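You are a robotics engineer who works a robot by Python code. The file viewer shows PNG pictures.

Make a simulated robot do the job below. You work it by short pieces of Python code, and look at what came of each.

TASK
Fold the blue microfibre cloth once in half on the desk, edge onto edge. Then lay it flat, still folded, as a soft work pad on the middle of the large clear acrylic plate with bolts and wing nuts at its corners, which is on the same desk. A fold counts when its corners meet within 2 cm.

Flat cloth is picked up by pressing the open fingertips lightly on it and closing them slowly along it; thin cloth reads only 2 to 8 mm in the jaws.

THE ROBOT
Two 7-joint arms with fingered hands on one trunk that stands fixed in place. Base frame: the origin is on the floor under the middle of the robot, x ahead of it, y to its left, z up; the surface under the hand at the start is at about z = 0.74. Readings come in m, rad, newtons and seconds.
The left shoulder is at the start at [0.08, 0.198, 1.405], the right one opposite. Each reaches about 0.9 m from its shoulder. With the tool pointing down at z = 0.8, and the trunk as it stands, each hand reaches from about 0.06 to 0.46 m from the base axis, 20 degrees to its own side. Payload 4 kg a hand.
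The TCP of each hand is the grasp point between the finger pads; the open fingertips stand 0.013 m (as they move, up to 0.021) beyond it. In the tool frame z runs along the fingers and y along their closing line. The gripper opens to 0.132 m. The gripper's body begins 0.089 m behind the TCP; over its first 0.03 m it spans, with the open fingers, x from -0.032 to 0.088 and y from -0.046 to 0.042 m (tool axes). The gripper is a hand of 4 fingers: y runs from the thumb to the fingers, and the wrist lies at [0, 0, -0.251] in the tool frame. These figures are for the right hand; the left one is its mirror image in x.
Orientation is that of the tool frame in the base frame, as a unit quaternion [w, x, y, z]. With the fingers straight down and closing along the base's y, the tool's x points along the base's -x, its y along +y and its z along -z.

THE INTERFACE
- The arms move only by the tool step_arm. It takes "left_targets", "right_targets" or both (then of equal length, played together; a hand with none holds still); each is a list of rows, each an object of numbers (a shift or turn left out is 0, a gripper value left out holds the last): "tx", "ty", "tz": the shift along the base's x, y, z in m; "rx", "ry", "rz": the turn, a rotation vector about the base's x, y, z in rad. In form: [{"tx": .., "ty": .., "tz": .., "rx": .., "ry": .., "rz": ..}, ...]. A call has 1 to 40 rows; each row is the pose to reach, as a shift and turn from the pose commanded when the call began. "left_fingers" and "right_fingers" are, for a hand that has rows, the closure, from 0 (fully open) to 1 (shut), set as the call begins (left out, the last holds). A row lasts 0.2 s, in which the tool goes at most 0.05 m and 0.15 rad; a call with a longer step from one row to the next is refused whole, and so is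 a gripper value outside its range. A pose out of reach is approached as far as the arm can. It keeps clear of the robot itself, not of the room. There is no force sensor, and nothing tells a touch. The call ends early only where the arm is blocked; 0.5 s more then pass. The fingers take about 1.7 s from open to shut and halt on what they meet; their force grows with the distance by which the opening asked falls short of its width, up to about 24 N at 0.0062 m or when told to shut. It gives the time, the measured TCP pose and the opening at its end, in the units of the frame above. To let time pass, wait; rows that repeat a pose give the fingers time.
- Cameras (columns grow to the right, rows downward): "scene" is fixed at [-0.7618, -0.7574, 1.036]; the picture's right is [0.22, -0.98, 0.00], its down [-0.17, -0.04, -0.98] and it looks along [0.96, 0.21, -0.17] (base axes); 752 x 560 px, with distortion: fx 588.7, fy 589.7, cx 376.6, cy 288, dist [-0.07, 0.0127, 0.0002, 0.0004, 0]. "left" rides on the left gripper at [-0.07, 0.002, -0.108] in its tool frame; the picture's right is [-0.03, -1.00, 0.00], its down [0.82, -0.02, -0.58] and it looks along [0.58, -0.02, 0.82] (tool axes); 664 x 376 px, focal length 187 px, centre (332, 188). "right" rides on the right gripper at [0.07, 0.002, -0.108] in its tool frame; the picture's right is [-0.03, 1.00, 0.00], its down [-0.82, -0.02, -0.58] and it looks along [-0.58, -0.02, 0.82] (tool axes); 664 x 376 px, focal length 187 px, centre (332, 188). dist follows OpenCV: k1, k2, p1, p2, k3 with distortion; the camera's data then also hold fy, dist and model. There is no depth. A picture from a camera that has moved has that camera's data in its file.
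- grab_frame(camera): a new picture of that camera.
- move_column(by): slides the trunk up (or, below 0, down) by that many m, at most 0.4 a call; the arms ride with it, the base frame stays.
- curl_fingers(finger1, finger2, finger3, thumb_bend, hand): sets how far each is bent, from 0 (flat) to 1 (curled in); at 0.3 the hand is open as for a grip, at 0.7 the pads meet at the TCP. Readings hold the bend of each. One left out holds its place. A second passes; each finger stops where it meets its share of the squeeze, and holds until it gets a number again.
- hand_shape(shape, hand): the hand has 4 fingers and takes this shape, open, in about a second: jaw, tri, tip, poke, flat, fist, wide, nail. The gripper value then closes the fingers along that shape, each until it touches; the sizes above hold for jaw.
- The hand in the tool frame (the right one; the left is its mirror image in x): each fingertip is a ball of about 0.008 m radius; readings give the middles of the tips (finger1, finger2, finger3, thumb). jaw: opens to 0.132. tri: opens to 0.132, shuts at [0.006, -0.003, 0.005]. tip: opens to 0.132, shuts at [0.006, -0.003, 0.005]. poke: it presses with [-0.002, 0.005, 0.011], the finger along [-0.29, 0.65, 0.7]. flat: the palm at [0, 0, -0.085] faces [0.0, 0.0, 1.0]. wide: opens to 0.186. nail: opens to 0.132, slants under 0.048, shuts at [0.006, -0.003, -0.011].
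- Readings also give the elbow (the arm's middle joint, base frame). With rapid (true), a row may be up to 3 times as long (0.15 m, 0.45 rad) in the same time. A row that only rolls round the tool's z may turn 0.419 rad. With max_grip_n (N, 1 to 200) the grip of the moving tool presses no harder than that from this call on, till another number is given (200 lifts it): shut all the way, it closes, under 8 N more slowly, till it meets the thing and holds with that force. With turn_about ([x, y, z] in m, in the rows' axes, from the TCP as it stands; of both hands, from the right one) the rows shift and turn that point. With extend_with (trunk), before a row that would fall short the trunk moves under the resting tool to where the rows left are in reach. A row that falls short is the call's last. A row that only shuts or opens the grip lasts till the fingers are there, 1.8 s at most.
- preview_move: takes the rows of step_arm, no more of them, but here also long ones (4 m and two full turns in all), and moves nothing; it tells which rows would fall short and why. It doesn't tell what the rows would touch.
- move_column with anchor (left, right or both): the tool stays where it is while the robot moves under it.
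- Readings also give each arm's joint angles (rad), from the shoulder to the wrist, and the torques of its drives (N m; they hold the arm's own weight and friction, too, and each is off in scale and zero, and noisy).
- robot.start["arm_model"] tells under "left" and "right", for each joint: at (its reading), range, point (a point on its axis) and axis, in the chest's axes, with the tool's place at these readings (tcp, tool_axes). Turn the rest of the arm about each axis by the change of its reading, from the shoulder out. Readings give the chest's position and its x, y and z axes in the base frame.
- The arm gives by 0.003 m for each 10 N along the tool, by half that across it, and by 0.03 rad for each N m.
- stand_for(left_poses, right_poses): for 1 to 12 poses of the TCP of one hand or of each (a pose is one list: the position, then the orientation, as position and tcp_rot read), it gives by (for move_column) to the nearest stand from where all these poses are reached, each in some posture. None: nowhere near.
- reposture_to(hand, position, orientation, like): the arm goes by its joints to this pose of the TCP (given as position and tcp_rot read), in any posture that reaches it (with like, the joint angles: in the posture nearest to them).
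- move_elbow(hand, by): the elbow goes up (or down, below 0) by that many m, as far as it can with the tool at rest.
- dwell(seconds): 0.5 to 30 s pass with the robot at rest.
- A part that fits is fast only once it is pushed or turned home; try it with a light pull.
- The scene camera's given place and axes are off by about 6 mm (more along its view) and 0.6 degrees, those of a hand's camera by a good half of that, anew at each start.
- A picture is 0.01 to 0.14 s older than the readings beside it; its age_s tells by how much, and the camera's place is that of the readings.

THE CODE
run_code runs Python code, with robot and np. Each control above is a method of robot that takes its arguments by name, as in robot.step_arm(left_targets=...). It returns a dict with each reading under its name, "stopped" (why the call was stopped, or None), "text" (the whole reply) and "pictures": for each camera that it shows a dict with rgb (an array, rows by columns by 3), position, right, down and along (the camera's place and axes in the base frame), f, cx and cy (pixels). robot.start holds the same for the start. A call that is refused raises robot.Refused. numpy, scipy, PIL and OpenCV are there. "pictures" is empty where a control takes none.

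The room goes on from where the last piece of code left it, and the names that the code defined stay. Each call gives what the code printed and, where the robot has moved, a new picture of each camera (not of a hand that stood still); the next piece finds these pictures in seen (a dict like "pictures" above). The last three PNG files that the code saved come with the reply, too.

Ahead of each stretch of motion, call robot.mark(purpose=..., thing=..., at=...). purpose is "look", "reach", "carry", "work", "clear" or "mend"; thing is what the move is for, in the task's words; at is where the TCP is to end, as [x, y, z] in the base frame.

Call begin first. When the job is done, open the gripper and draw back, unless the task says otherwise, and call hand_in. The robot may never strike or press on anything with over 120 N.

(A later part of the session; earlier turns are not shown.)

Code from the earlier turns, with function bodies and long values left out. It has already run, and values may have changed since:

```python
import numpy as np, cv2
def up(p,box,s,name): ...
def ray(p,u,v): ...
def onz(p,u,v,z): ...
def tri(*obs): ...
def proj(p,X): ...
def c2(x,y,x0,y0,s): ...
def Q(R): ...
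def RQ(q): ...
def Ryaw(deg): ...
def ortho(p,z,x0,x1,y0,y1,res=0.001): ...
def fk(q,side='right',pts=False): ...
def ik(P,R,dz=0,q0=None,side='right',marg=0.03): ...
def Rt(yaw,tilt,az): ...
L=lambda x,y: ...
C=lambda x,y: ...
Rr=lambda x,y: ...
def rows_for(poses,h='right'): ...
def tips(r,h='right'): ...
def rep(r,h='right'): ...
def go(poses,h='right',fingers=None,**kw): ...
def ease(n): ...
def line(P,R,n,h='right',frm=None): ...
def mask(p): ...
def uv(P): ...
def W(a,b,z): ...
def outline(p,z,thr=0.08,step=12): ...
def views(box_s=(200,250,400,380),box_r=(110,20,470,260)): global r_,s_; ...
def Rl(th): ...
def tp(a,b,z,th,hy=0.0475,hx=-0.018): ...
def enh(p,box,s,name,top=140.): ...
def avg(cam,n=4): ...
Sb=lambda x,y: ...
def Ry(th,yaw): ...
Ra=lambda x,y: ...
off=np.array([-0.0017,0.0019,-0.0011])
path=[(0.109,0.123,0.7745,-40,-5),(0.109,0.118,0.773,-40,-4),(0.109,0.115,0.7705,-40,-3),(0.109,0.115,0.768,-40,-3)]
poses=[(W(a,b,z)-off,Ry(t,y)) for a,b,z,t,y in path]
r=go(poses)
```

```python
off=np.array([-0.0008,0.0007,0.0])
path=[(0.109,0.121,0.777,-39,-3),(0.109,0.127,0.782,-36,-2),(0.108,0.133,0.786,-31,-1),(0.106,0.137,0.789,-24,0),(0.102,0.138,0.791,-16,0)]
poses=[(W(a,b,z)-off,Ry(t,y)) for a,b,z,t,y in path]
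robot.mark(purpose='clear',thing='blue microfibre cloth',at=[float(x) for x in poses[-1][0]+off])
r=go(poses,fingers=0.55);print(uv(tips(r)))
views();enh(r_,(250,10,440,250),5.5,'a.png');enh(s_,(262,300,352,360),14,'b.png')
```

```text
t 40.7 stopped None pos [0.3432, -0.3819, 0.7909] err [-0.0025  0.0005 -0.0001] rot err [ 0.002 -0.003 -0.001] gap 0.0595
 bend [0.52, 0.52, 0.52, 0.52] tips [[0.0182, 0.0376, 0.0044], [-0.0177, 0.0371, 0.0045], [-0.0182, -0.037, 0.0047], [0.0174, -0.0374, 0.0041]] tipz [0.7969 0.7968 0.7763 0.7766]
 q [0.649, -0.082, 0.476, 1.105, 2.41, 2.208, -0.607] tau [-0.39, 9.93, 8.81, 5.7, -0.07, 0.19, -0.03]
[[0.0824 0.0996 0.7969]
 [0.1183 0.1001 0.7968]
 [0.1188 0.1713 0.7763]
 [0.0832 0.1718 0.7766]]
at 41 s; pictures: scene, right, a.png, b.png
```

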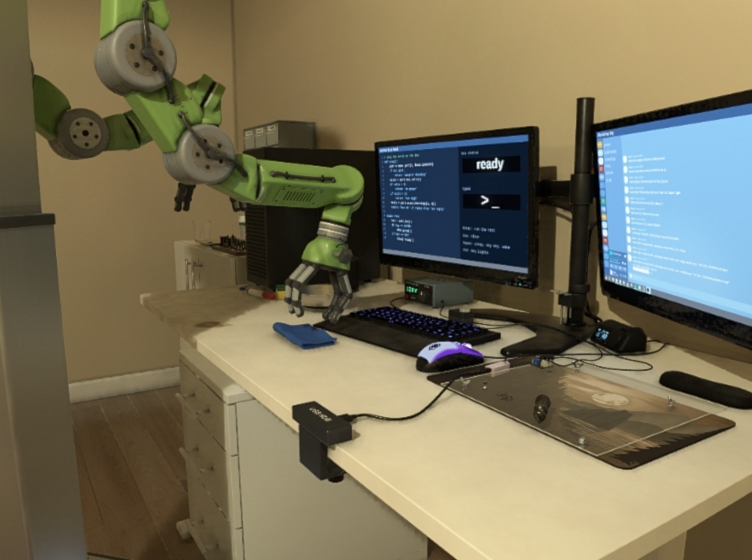

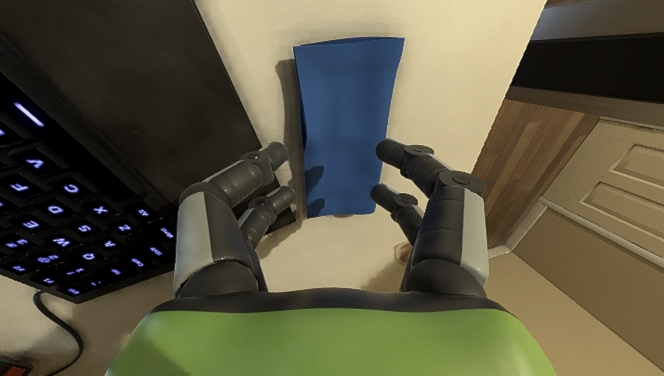

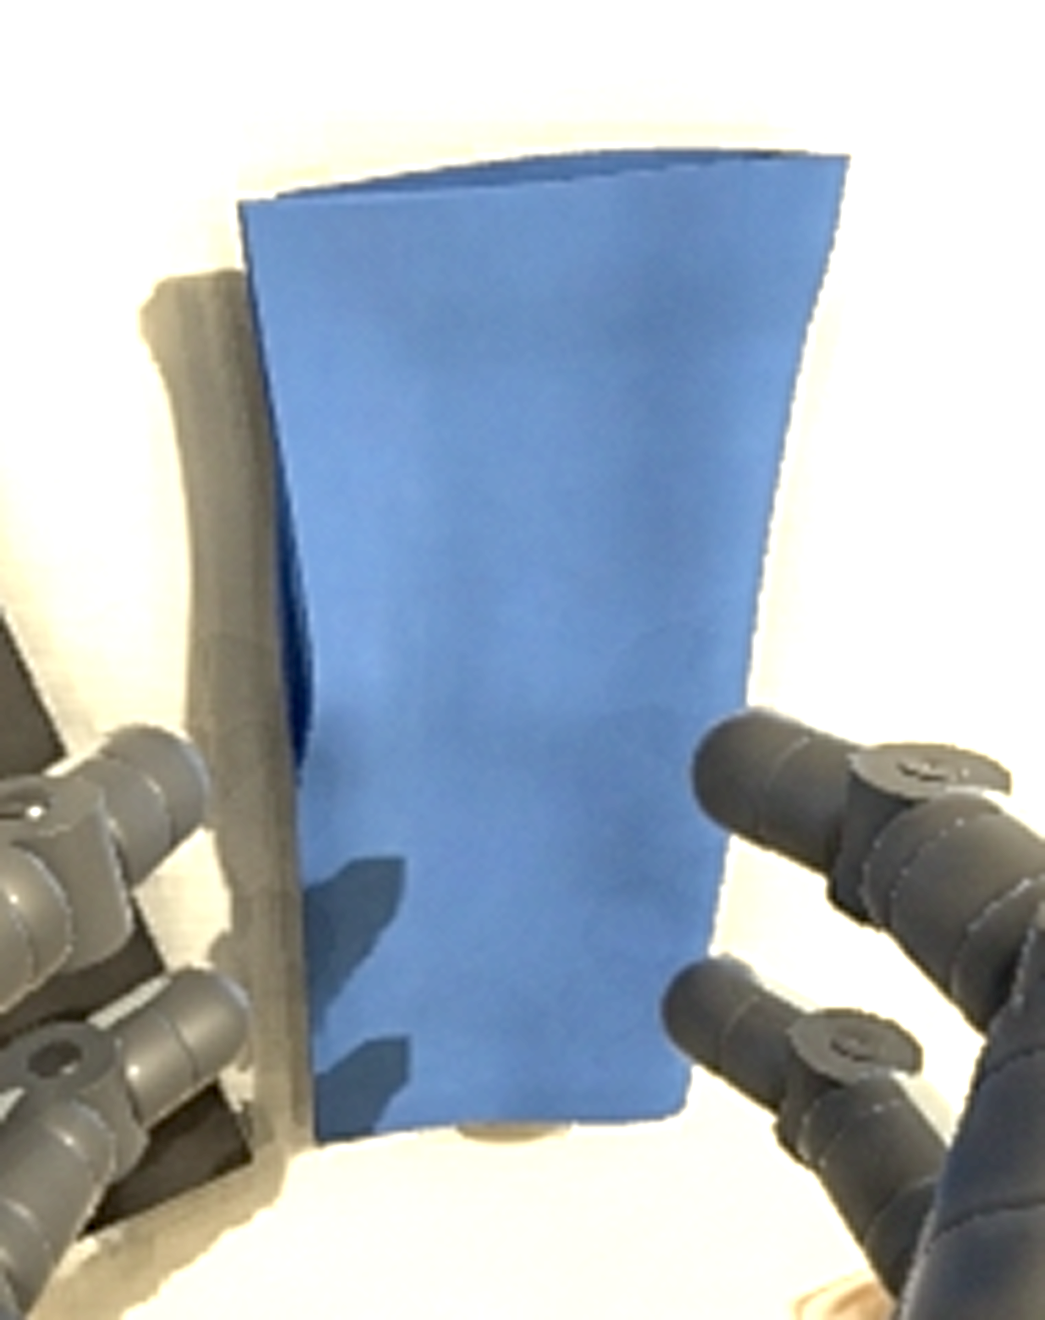

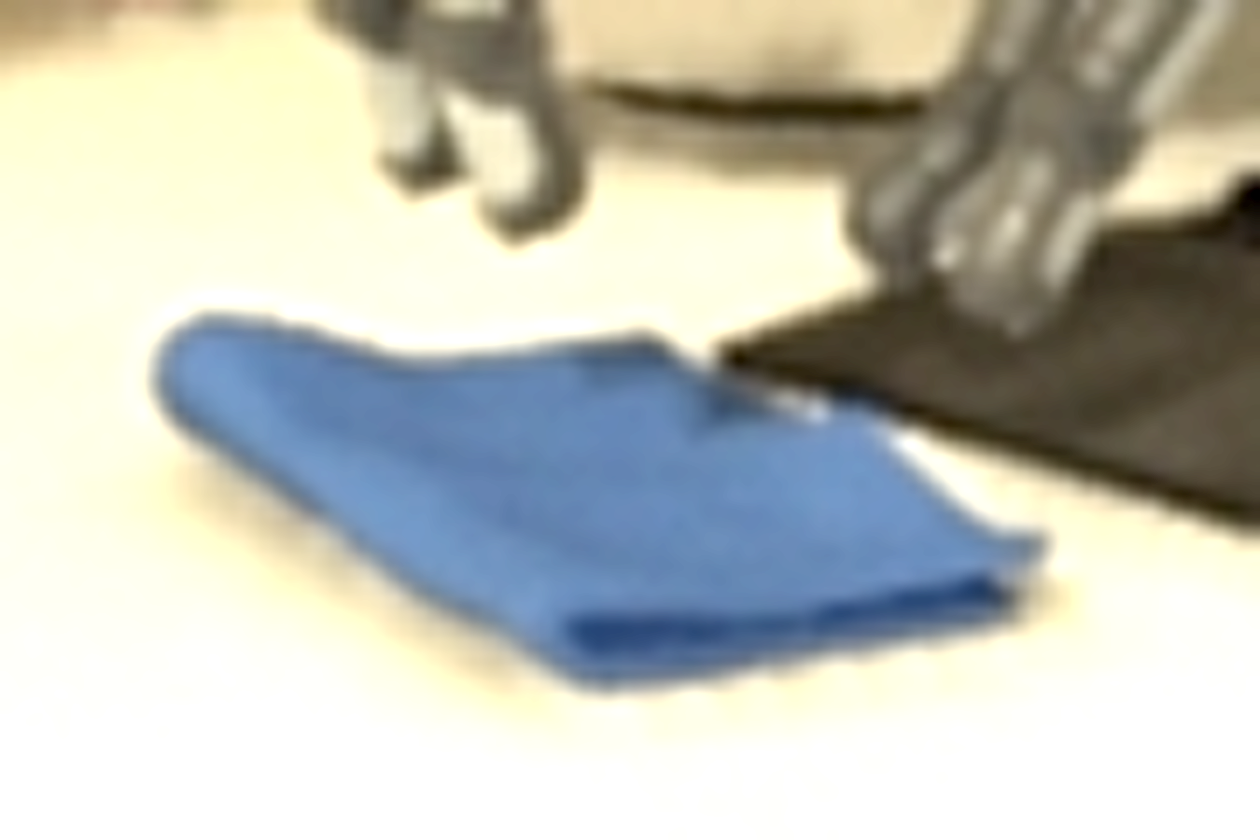

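```python
Ra=lambda x,y:c2(x,y,250,10,5.5)
for n,a,b in (('fold',(850,157),(535,635)),('A',(240,203),(1045,545)),('B',(317,1142),(655,340)),('foldB',(685,1105),(158,372))):
    X,e=tri((r_,*Ra(*a)),(s_,*Sb(*b)));print(n,uv(X),e)
print('D (scene)',uv(onz(s_,*Sb(1012,605),0.7365)),'C before (0.179,0.138)')
for a in((790,400),(748,700),(712,950)):print('fold',uv(onz(r_,*Ra(*a),0.746)))
for a in((275,450),(312,680),(302,900)):print('edge',uv(onz(r_,*Ra(*a),0.743)))
l_=robot.grab_frame(camera='left')['pictures']['left'];enh(l_,(380,150,500,260),9,'c.png',200.)
print(r['text'])
up(s_,(400,320,752,500),4,'b.png')
```

```text
fold [0.0212 0.0683 0.7434] [0.002, 0.002]
A [0.0252 0.1471 0.7434] [0.0007, 0.0007]
B [0.1762 0.1542 0.7412] [0.0021, 0.0021]
foldB [0.1821 0.0754 0.746 ] [0.0033, 0.0033]
D (scene) [0.0217 0.141  0.7365] C before (0.179,0.138)
fold [0.0496 0.0714 0.746 ]
fold [0.094  0.0711 0.746 ]
fold [0.1449 0.071  0.746 ]
edge [0.0517 0.1455 0.743 ]
edge [0.0829 0.1439 0.743 ]
edge [0.1203 0.1496 0.743 ]
time: 40.7
left_position: [0.5065, -0.0753, 0.9962]
left_tcp_rot: [-0.001, 0.0, 1.0, 0.001]
left_finger_gap: 0.1321
left_shape: jaw
left_bend: [0.3, 0.3, 0.3, 0.3]
left_fingertips: [[-0.0182, 0.0741, 0.0048], [0.0183, 0.0738, 0.0054], [0.0187, -0.0734, 0.005], [-0.018, -0.0739, 0.0044]]
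left_joint angles: [-0.569, 0.503, 0.178, 1.347, 1.948, 2.751, -2.194]
left_joint torques: [0.05, 15.48, 10.78, 7.3, -0.05, -0.26, 0.04]
left_elbow: [0.2618, 0.0817, 1.1472]
right_position: [0.3432, -0.3819, 0.7909]
right_tcp_rot: [-0.049, -0.363, 0.922, 0.13]
right_finger_gap: 0.0595
right_shape: jaw
right_bend: [0.52, 0.52, 0.52, 0.52]
right_fingertips: [[0.0182, 0.0376, 0.0044], [-0.0177, 0.0371, 0.0045], [-0.0182, -0.037, 0.0047], [0.0174, -0.0374, 0.0041]]
right_joint angles: [0.649, -0.082, 0.476, 1.105, 2.41, 2.208, -0.607]
right_joint torques: [-0.39, 9.93, 8.81, 5.7, -0.07, 0.19, -0.03]
right_elbow: [0.1473, -0.245, 1.0947]
right joints allow a turn about the tool's z of: [3.665, -2.443]
trunk travel left (down, up): [-0.81, 0.03]
chest position: [0.0023, -0.0012, 1.4009]
chest axes: [[1.0, 0.0, -0.0022], [0.0, 1.0, 0.0015], [0.0022, -0.0015, 1.0]]
at 41 s; pictures: c.png, b.png
```

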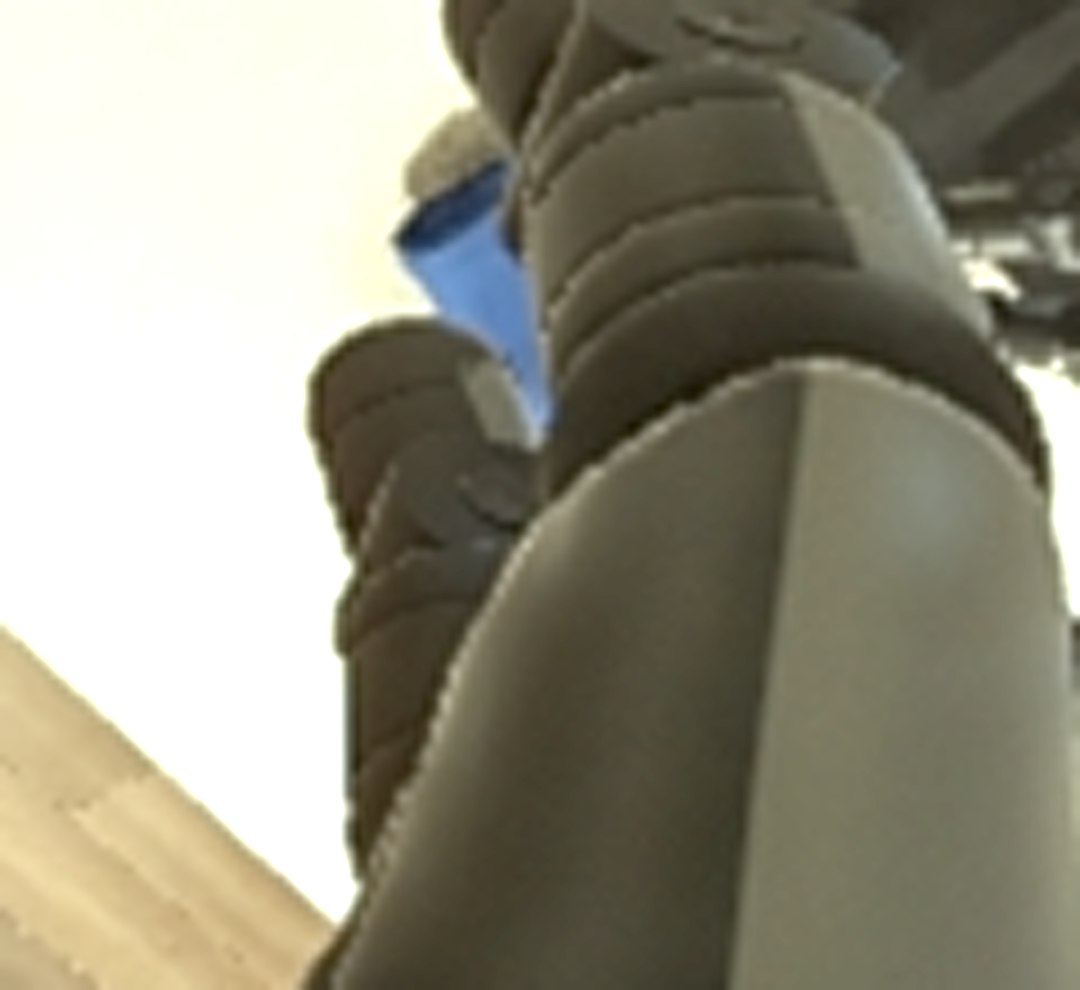

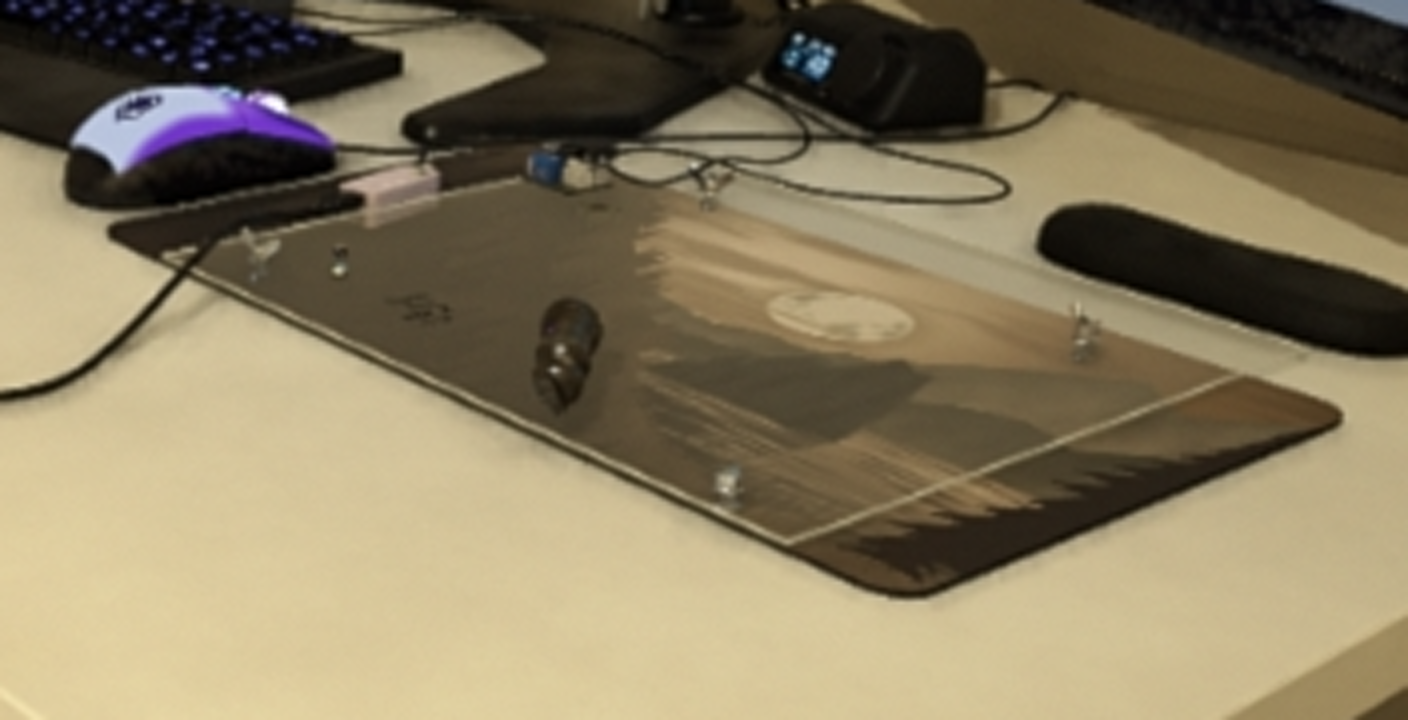

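```python
off=np.array([-0.002,0.0008,0.001])
path=[(0.101,0.123,0.792,-11),(0.101,0.106,0.791,-5),(0.101,0.091,0.786,1),(0.101,0.083,0.778,5),(0.101,0.081,0.770,7),(0.101,0.081,0.7645,7)]
poses=[(W(a,b,z)-off,Rl(t)) for a,b,z,t in path]
robot.mark(purpose='reach',thing='folded blue microfibre cloth',at=[float(x) for x in W(0.101,0.081,0.757)])
r=go(poses,fingers=0.795);print(uv(tips(r)))
views();enh(r_,(200,0,420,260),5,'a.png');enh(s_,(262,300,352,360),14,'b.png')
```

```text
t 42.4 stopped None pos [0.3043, -0.3399, 0.7646] err [-0.003   0.0016  0.0011] rot err [ 0.002 -0.001 -0.002] gap 0.0251
 bend [0.62, 0.62, 0.62, 0.62] tips [[0.0171, 0.0217, 0.0043], [-0.0177, 0.0208, 0.0051], [-0.018, -0.0225, 0.0063], [0.0182, -0.0207, 0.0049]] tipz [0.7577 0.7571 0.7611 0.7622]
 q [0.541, -0.503, 0.384, 1.588, 2.63, 1.613, -0.195] tau [0.26, 2.58, 6.28, 6.59, 0.01, -0.23, -0.02]
[[0.0837 0.0587 0.7577]
 [0.1185 0.0598 0.7571]
 [0.1187 0.1029 0.7611]
 [0.0825 0.1009 0.7622]]
at 42 s; pictures: scene, right, a.png, b.png
```

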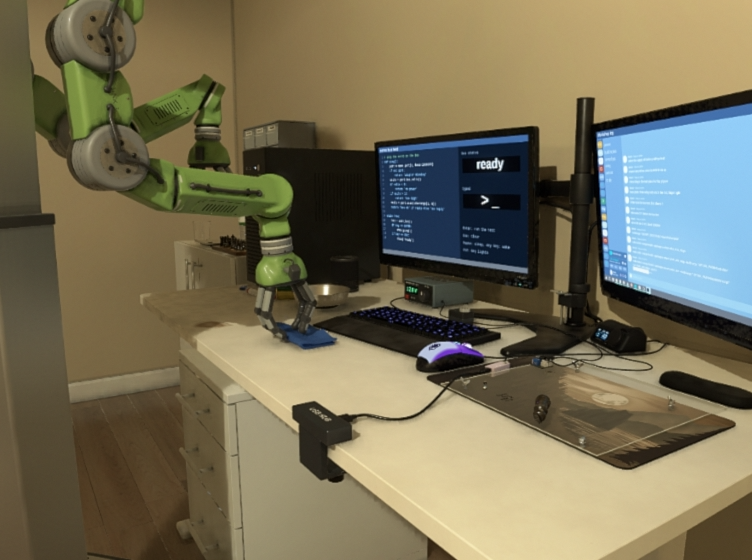

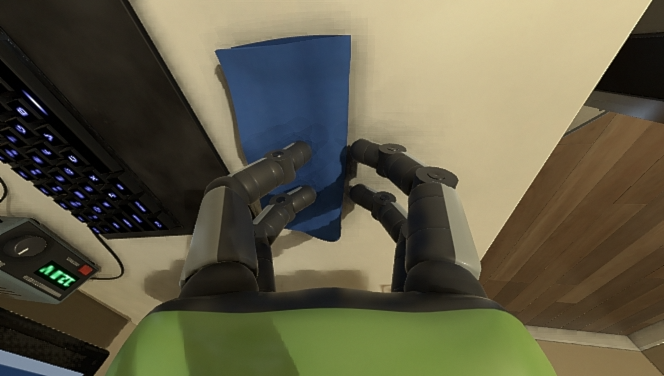

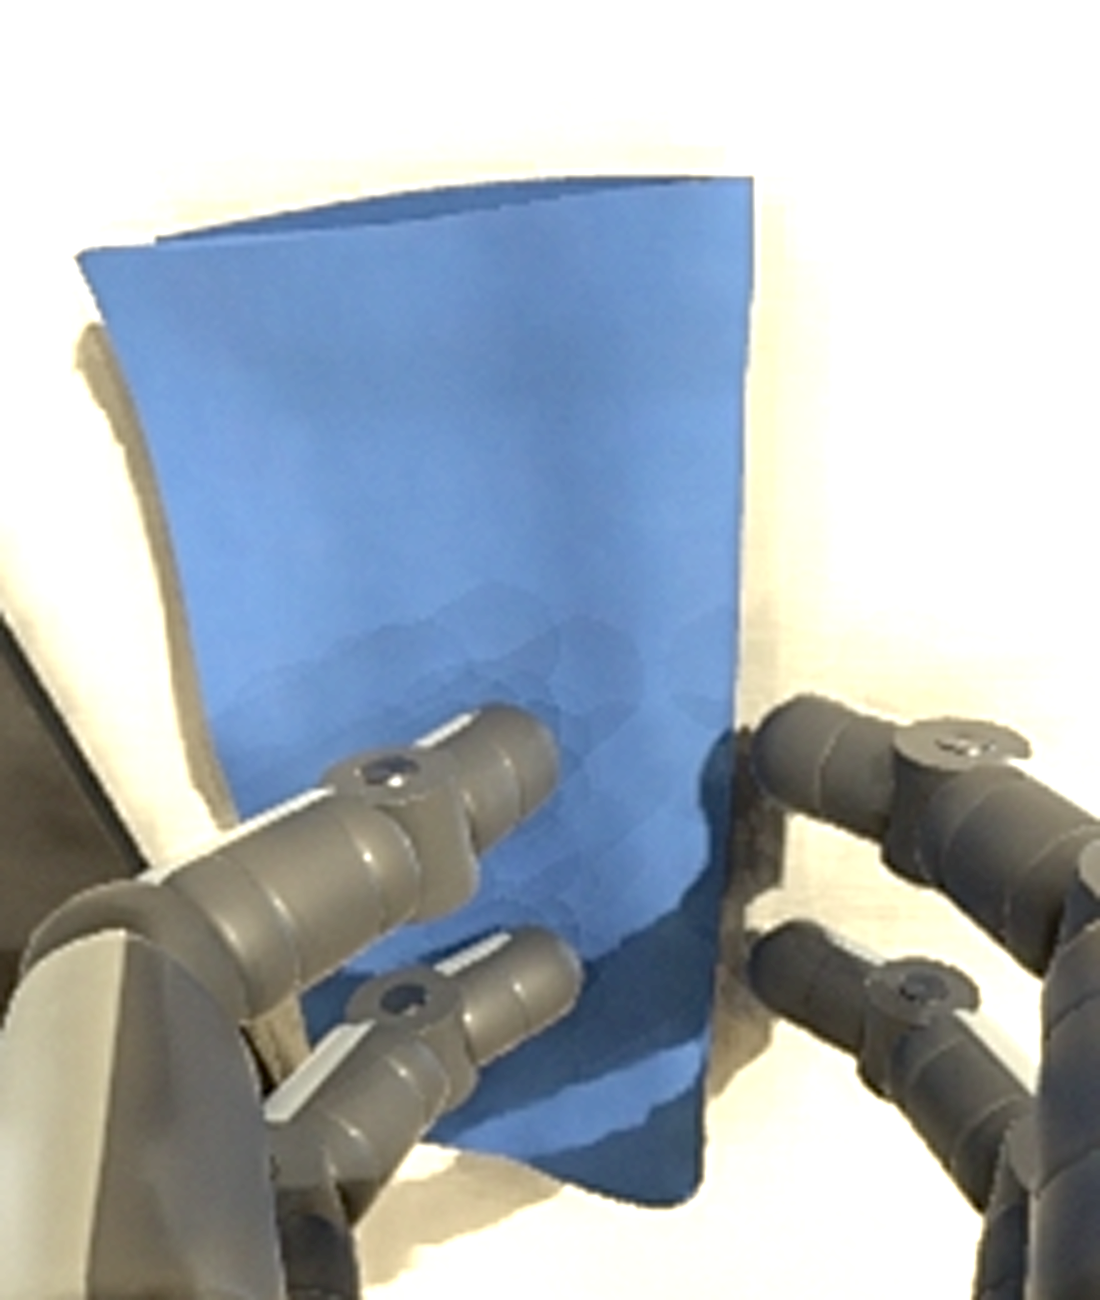

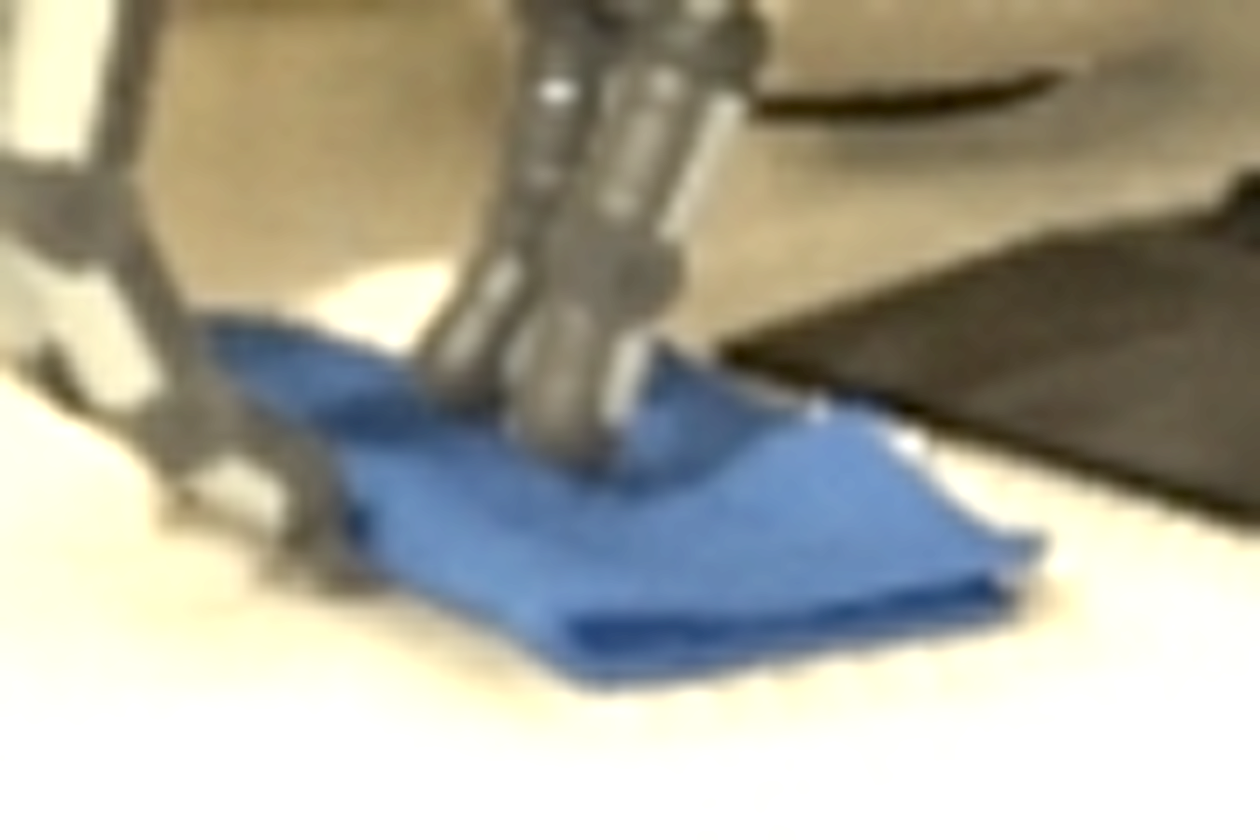

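```python
off=np.array([-0.003,0.0016,0.0011])
poses=[(W(0.101,0.082,0.7595)-off,Rl(7)),(W(0.101,0.0825,0.757)-off,Rl(7))]
r=go(poses);print(uv(tips(r)))
views();enh(r_,(200,0,420,260),5,'a.png');enh(s_,(262,300,352,360),14,'b.png')
```

```text
t 43.7 stopped None pos [0.3074, -0.3425, 0.7569] err [-0.0019  0.0009  0.001 ] rot err [ 0.002 -0.001 -0.002] gap 0.0255
 bend [0.62, 0.62, 0.62, 0.62] tips [[0.0171, 0.0217, 0.0043], [-0.0179, 0.0205, 0.0058], [-0.0179, -0.0218, 0.005], [0.0182, -0.0207, 0.0049]] tipz [0.75   0.7487 0.7546 0.7545]
 q [0.539, -0.478, 0.368, 1.557, 2.642, 1.583, -0.18] tau [-0.63, 2.53, 5.81, 5.94, 0.05, -0.19, 0.01]
[[0.0842 0.0627 0.75  ]
 [0.1192 0.0642 0.7487]
 [0.1191 0.106  0.7546]
 [0.083  0.1049 0.7545]]
at 44 s; pictures: scene, right, a.png, b.png
```

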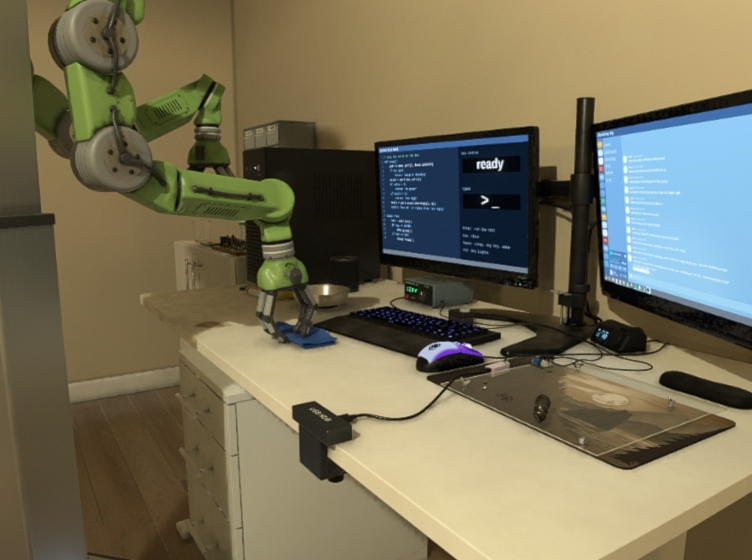

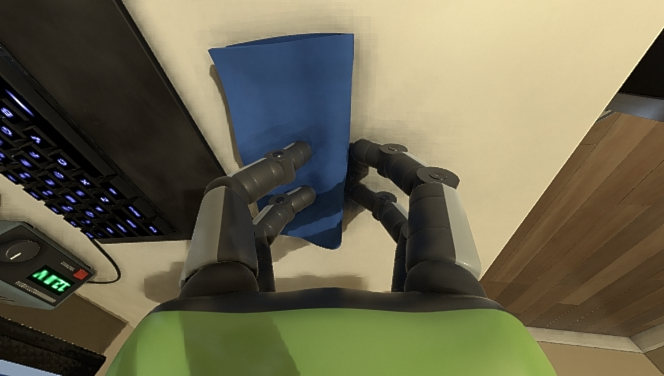

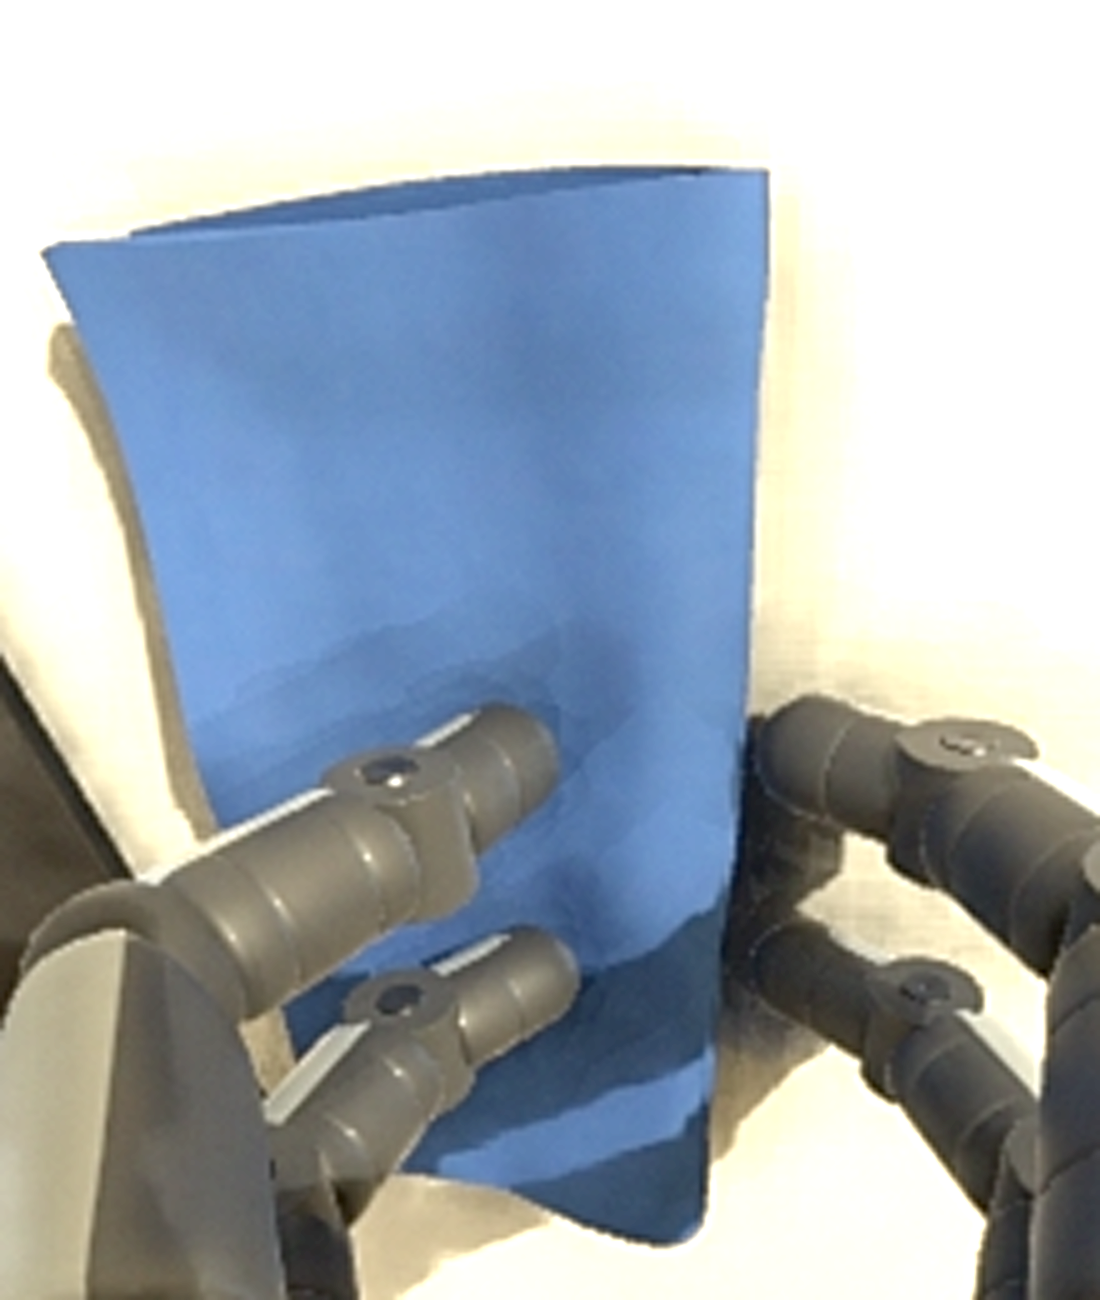

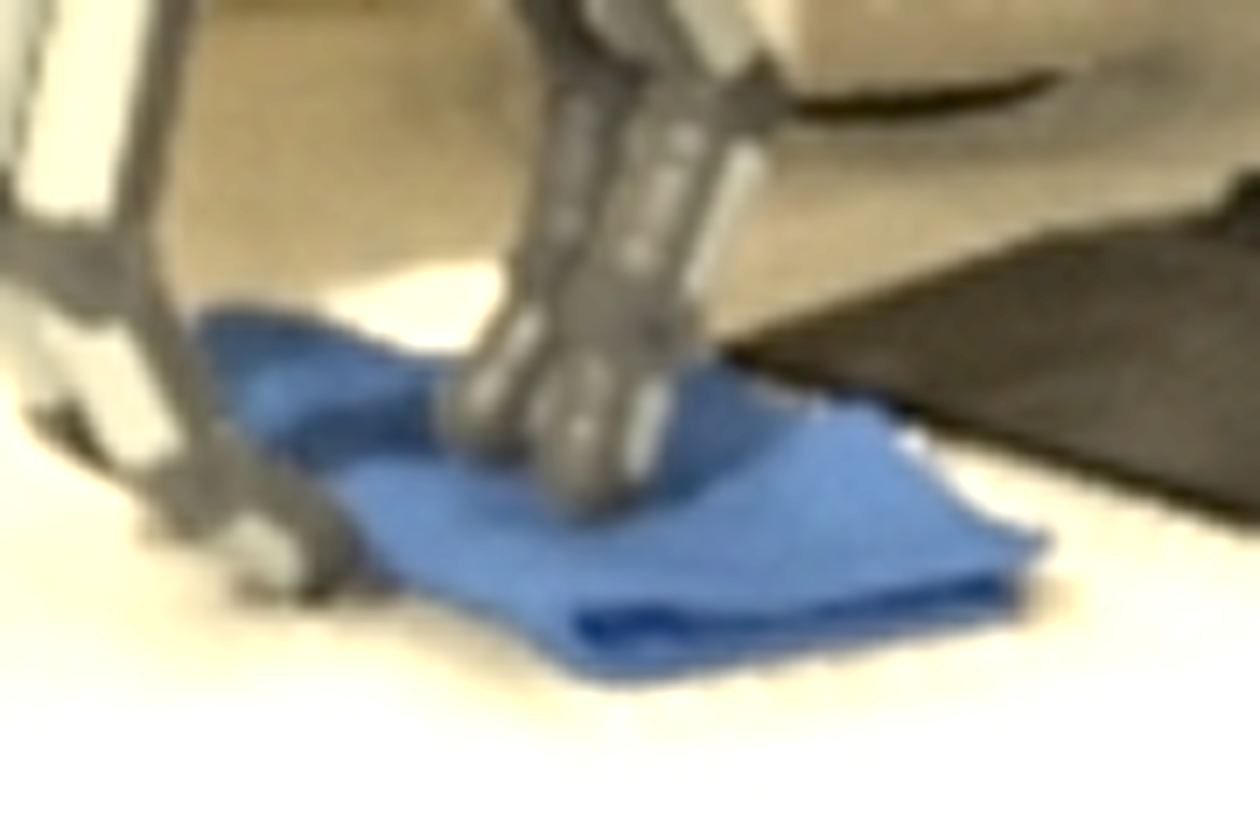

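```python
off=np.array([-0.0019,0.0009,0.001])
robot.mark(purpose='reach',thing='folded blue microfibre cloth',at=[float(x) for x in W(0.101,0.088,0.757)])
poses=[(W(0.101,0.0845,0.7558)-off,Rl(4)),(W(0.101,0.0865,0.7560)-off,Rl(1)),(W(0.101,0.088,0.7565)-off,Rl(-1)),(W(0.101,0.088,0.757)-off,Rl(-2))]
r=go(poses,fingers=1.0,max_grip_n=7);print(uv(tips(r)))
views();enh(r_,(200,0,420,260),5,'a.png');enh(s_,(262,300,352,360),14,'b.png')
```

```text
t 45.0 stopped None pos [0.3115, -0.3461, 0.7587] err [-0.0005  0.0006  0.0027] rot err [-0.005 -0.011  0.001] gap 0.0
 bend [0.67, 0.68, 0.67, 0.7] tips [[0.0181, 0.01, 0.006], [-0.0188, 0.0105, 0.0071], [-0.0172, -0.0107, 0.0057], [0.0177, -0.0086, 0.0073]] tipz [0.7528 0.7519 0.7528 0.7511]
 q [0.579, -0.379, 0.407, 1.443, 2.587, 1.805, -0.326] tau [-0.68, 1.45, 3.86, 3.38, -0.02, 0.27, -0.02]
[[0.0837 0.0791 0.7528]
 [0.1206 0.0785 0.7519]
 [0.1191 0.0997 0.7528]
 [0.0842 0.0976 0.7511]]
at 45 s; pictures: scene, right, a.png, b.png
```

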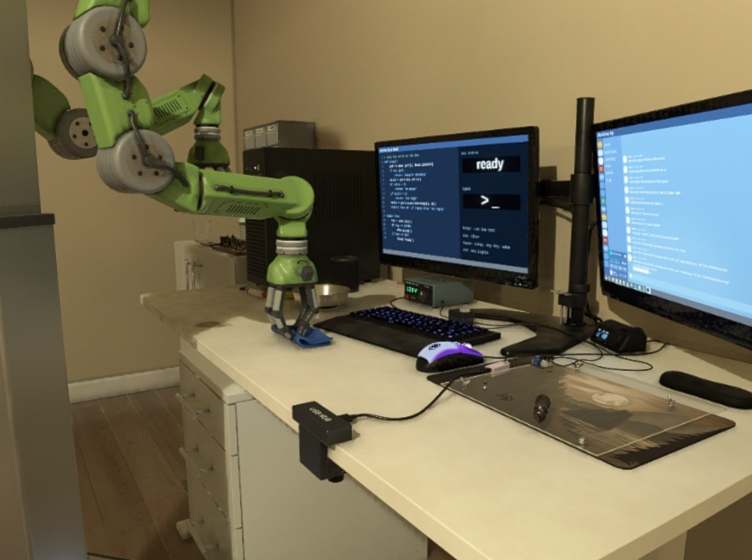

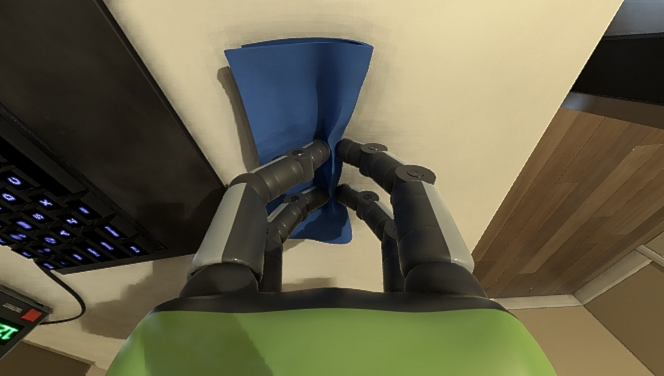

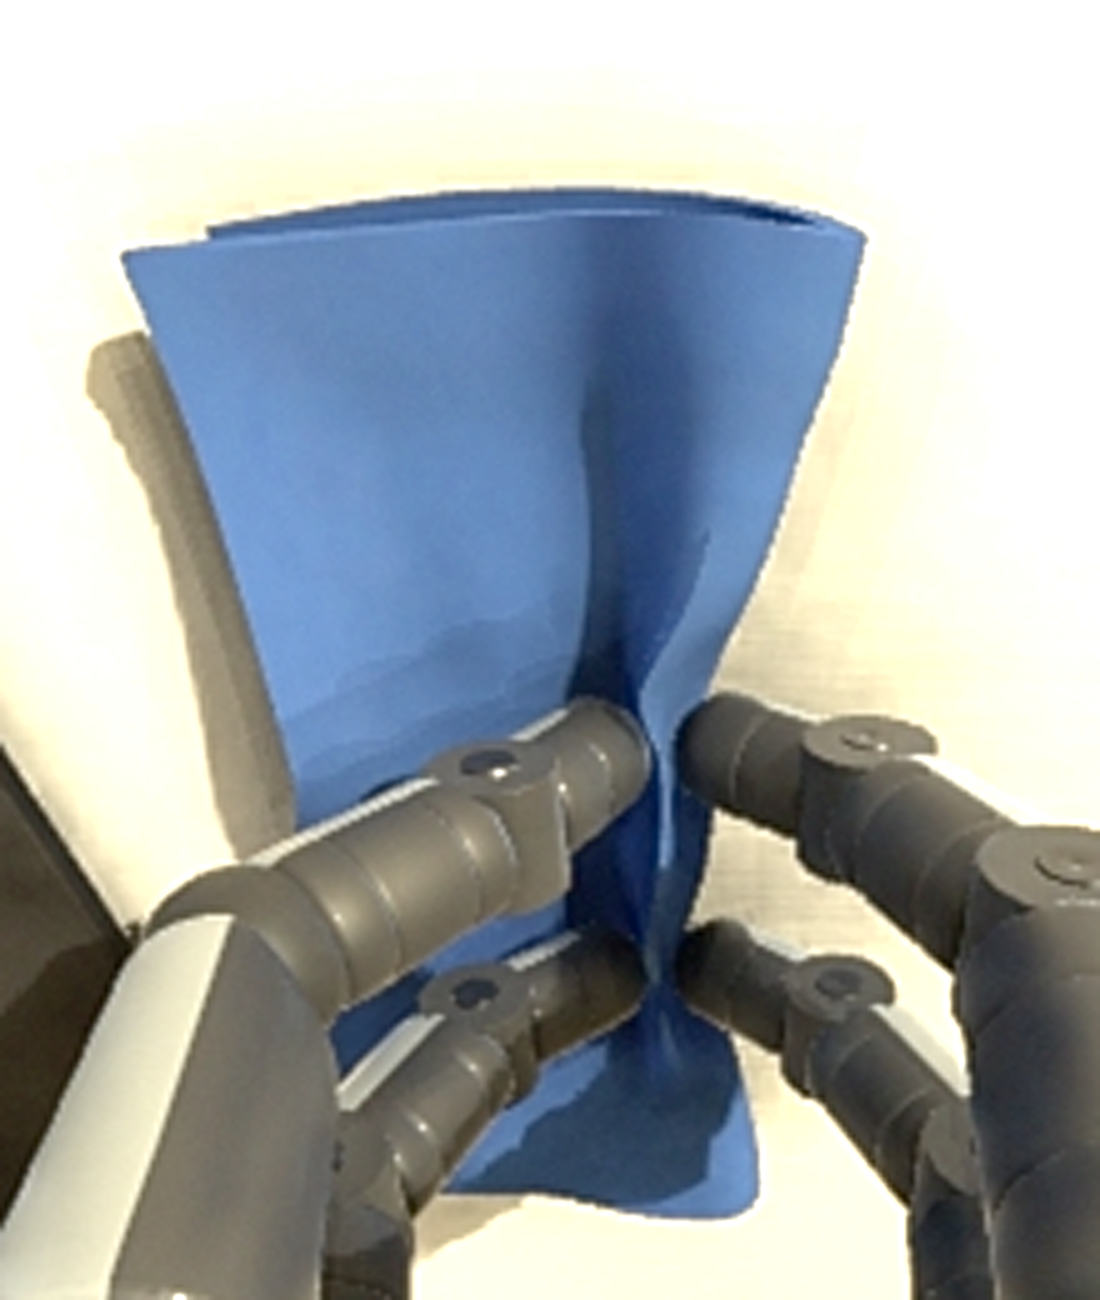

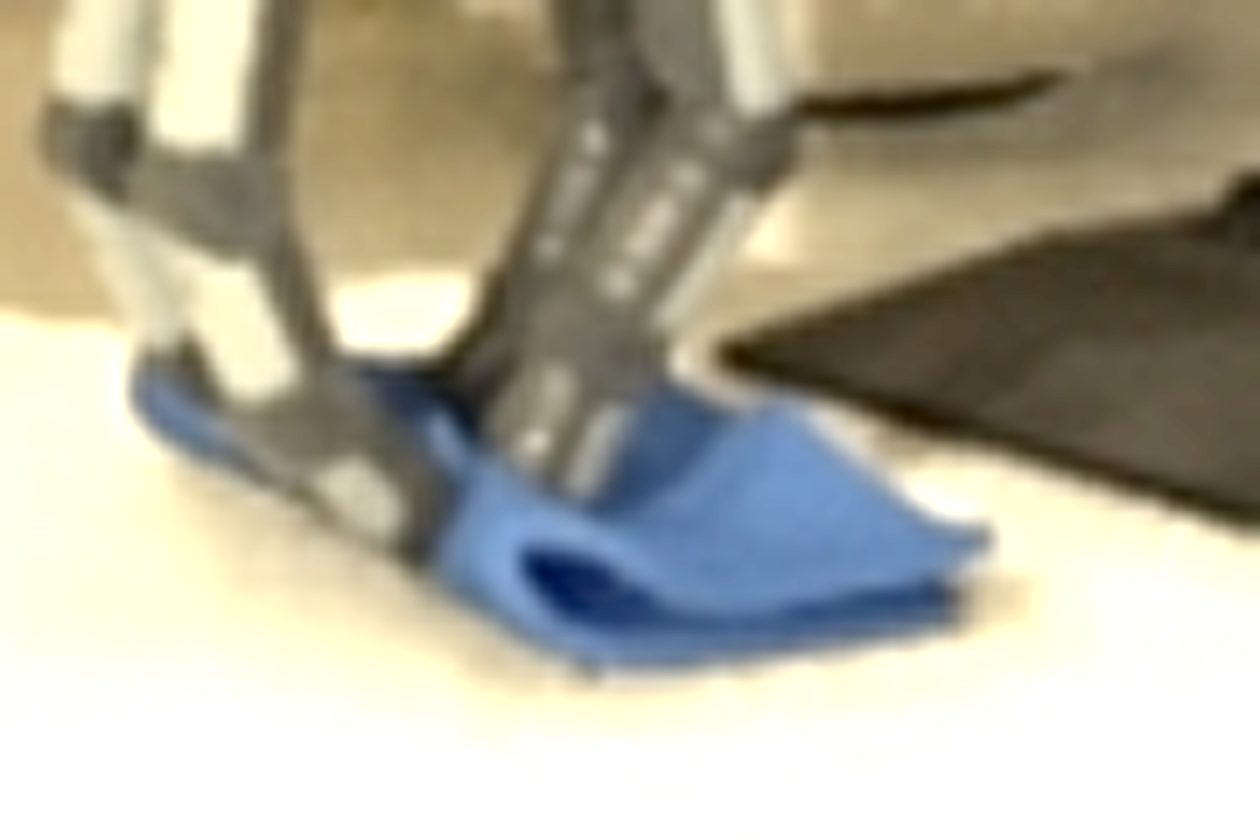

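```python
off=np.array([-0.002,0.0009,0.001])
robot.mark(purpose='carry',thing='folded blue microfibre cloth',at=[0.05,-0.83,0.765])
path=[(0.101,0.088,0.763,-1),(0.101,0.089,0.773,1),(0.100,0.091,0.787,4),(0.098,0.093,0.803,7),(0.095,0.095,0.820,10),(0.091,0.096,0.834,12),(0.088,0.096,0.843,13)]
r=go([(W(a,b,z)-off,Rl(t)) for a,b,z,t in path]);print(uv(tips(r)))
views();enh(r_,(200,0,420,260),5,'a.png');enh(s_,(255,270,355,360),12,'b.png')
```

```text
t 47.1 stopped None pos [0.3061, -0.3597, 0.8427] err [-0.0019  0.0017  0.0007] rot err [ 0.003  0.004 -0.001] gap 0.0
 bend [0.69, 0.7, 0.68, 0.7] tips [[0.018, 0.0085, 0.0072], [-0.0172, 0.0084, 0.006], [-0.0171, -0.0101, 0.0064], [0.018, -0.0077, 0.0064]] tipz [0.8338 0.835  0.8387 0.8382]
 q [0.567, -0.63, 0.501, 1.798, 2.545, 1.747, -0.283] tau [-0.18, 2.93, 6.35, 6.38, -0.12, -0.23, -0.04]
[[0.0706 0.0887 0.8338]
 [0.1058 0.0886 0.835 ]
 [0.1057 0.1067 0.8387]
 [0.0706 0.1044 0.8382]]
at 48 s; pictures: scene, right, a.png, b.png
```

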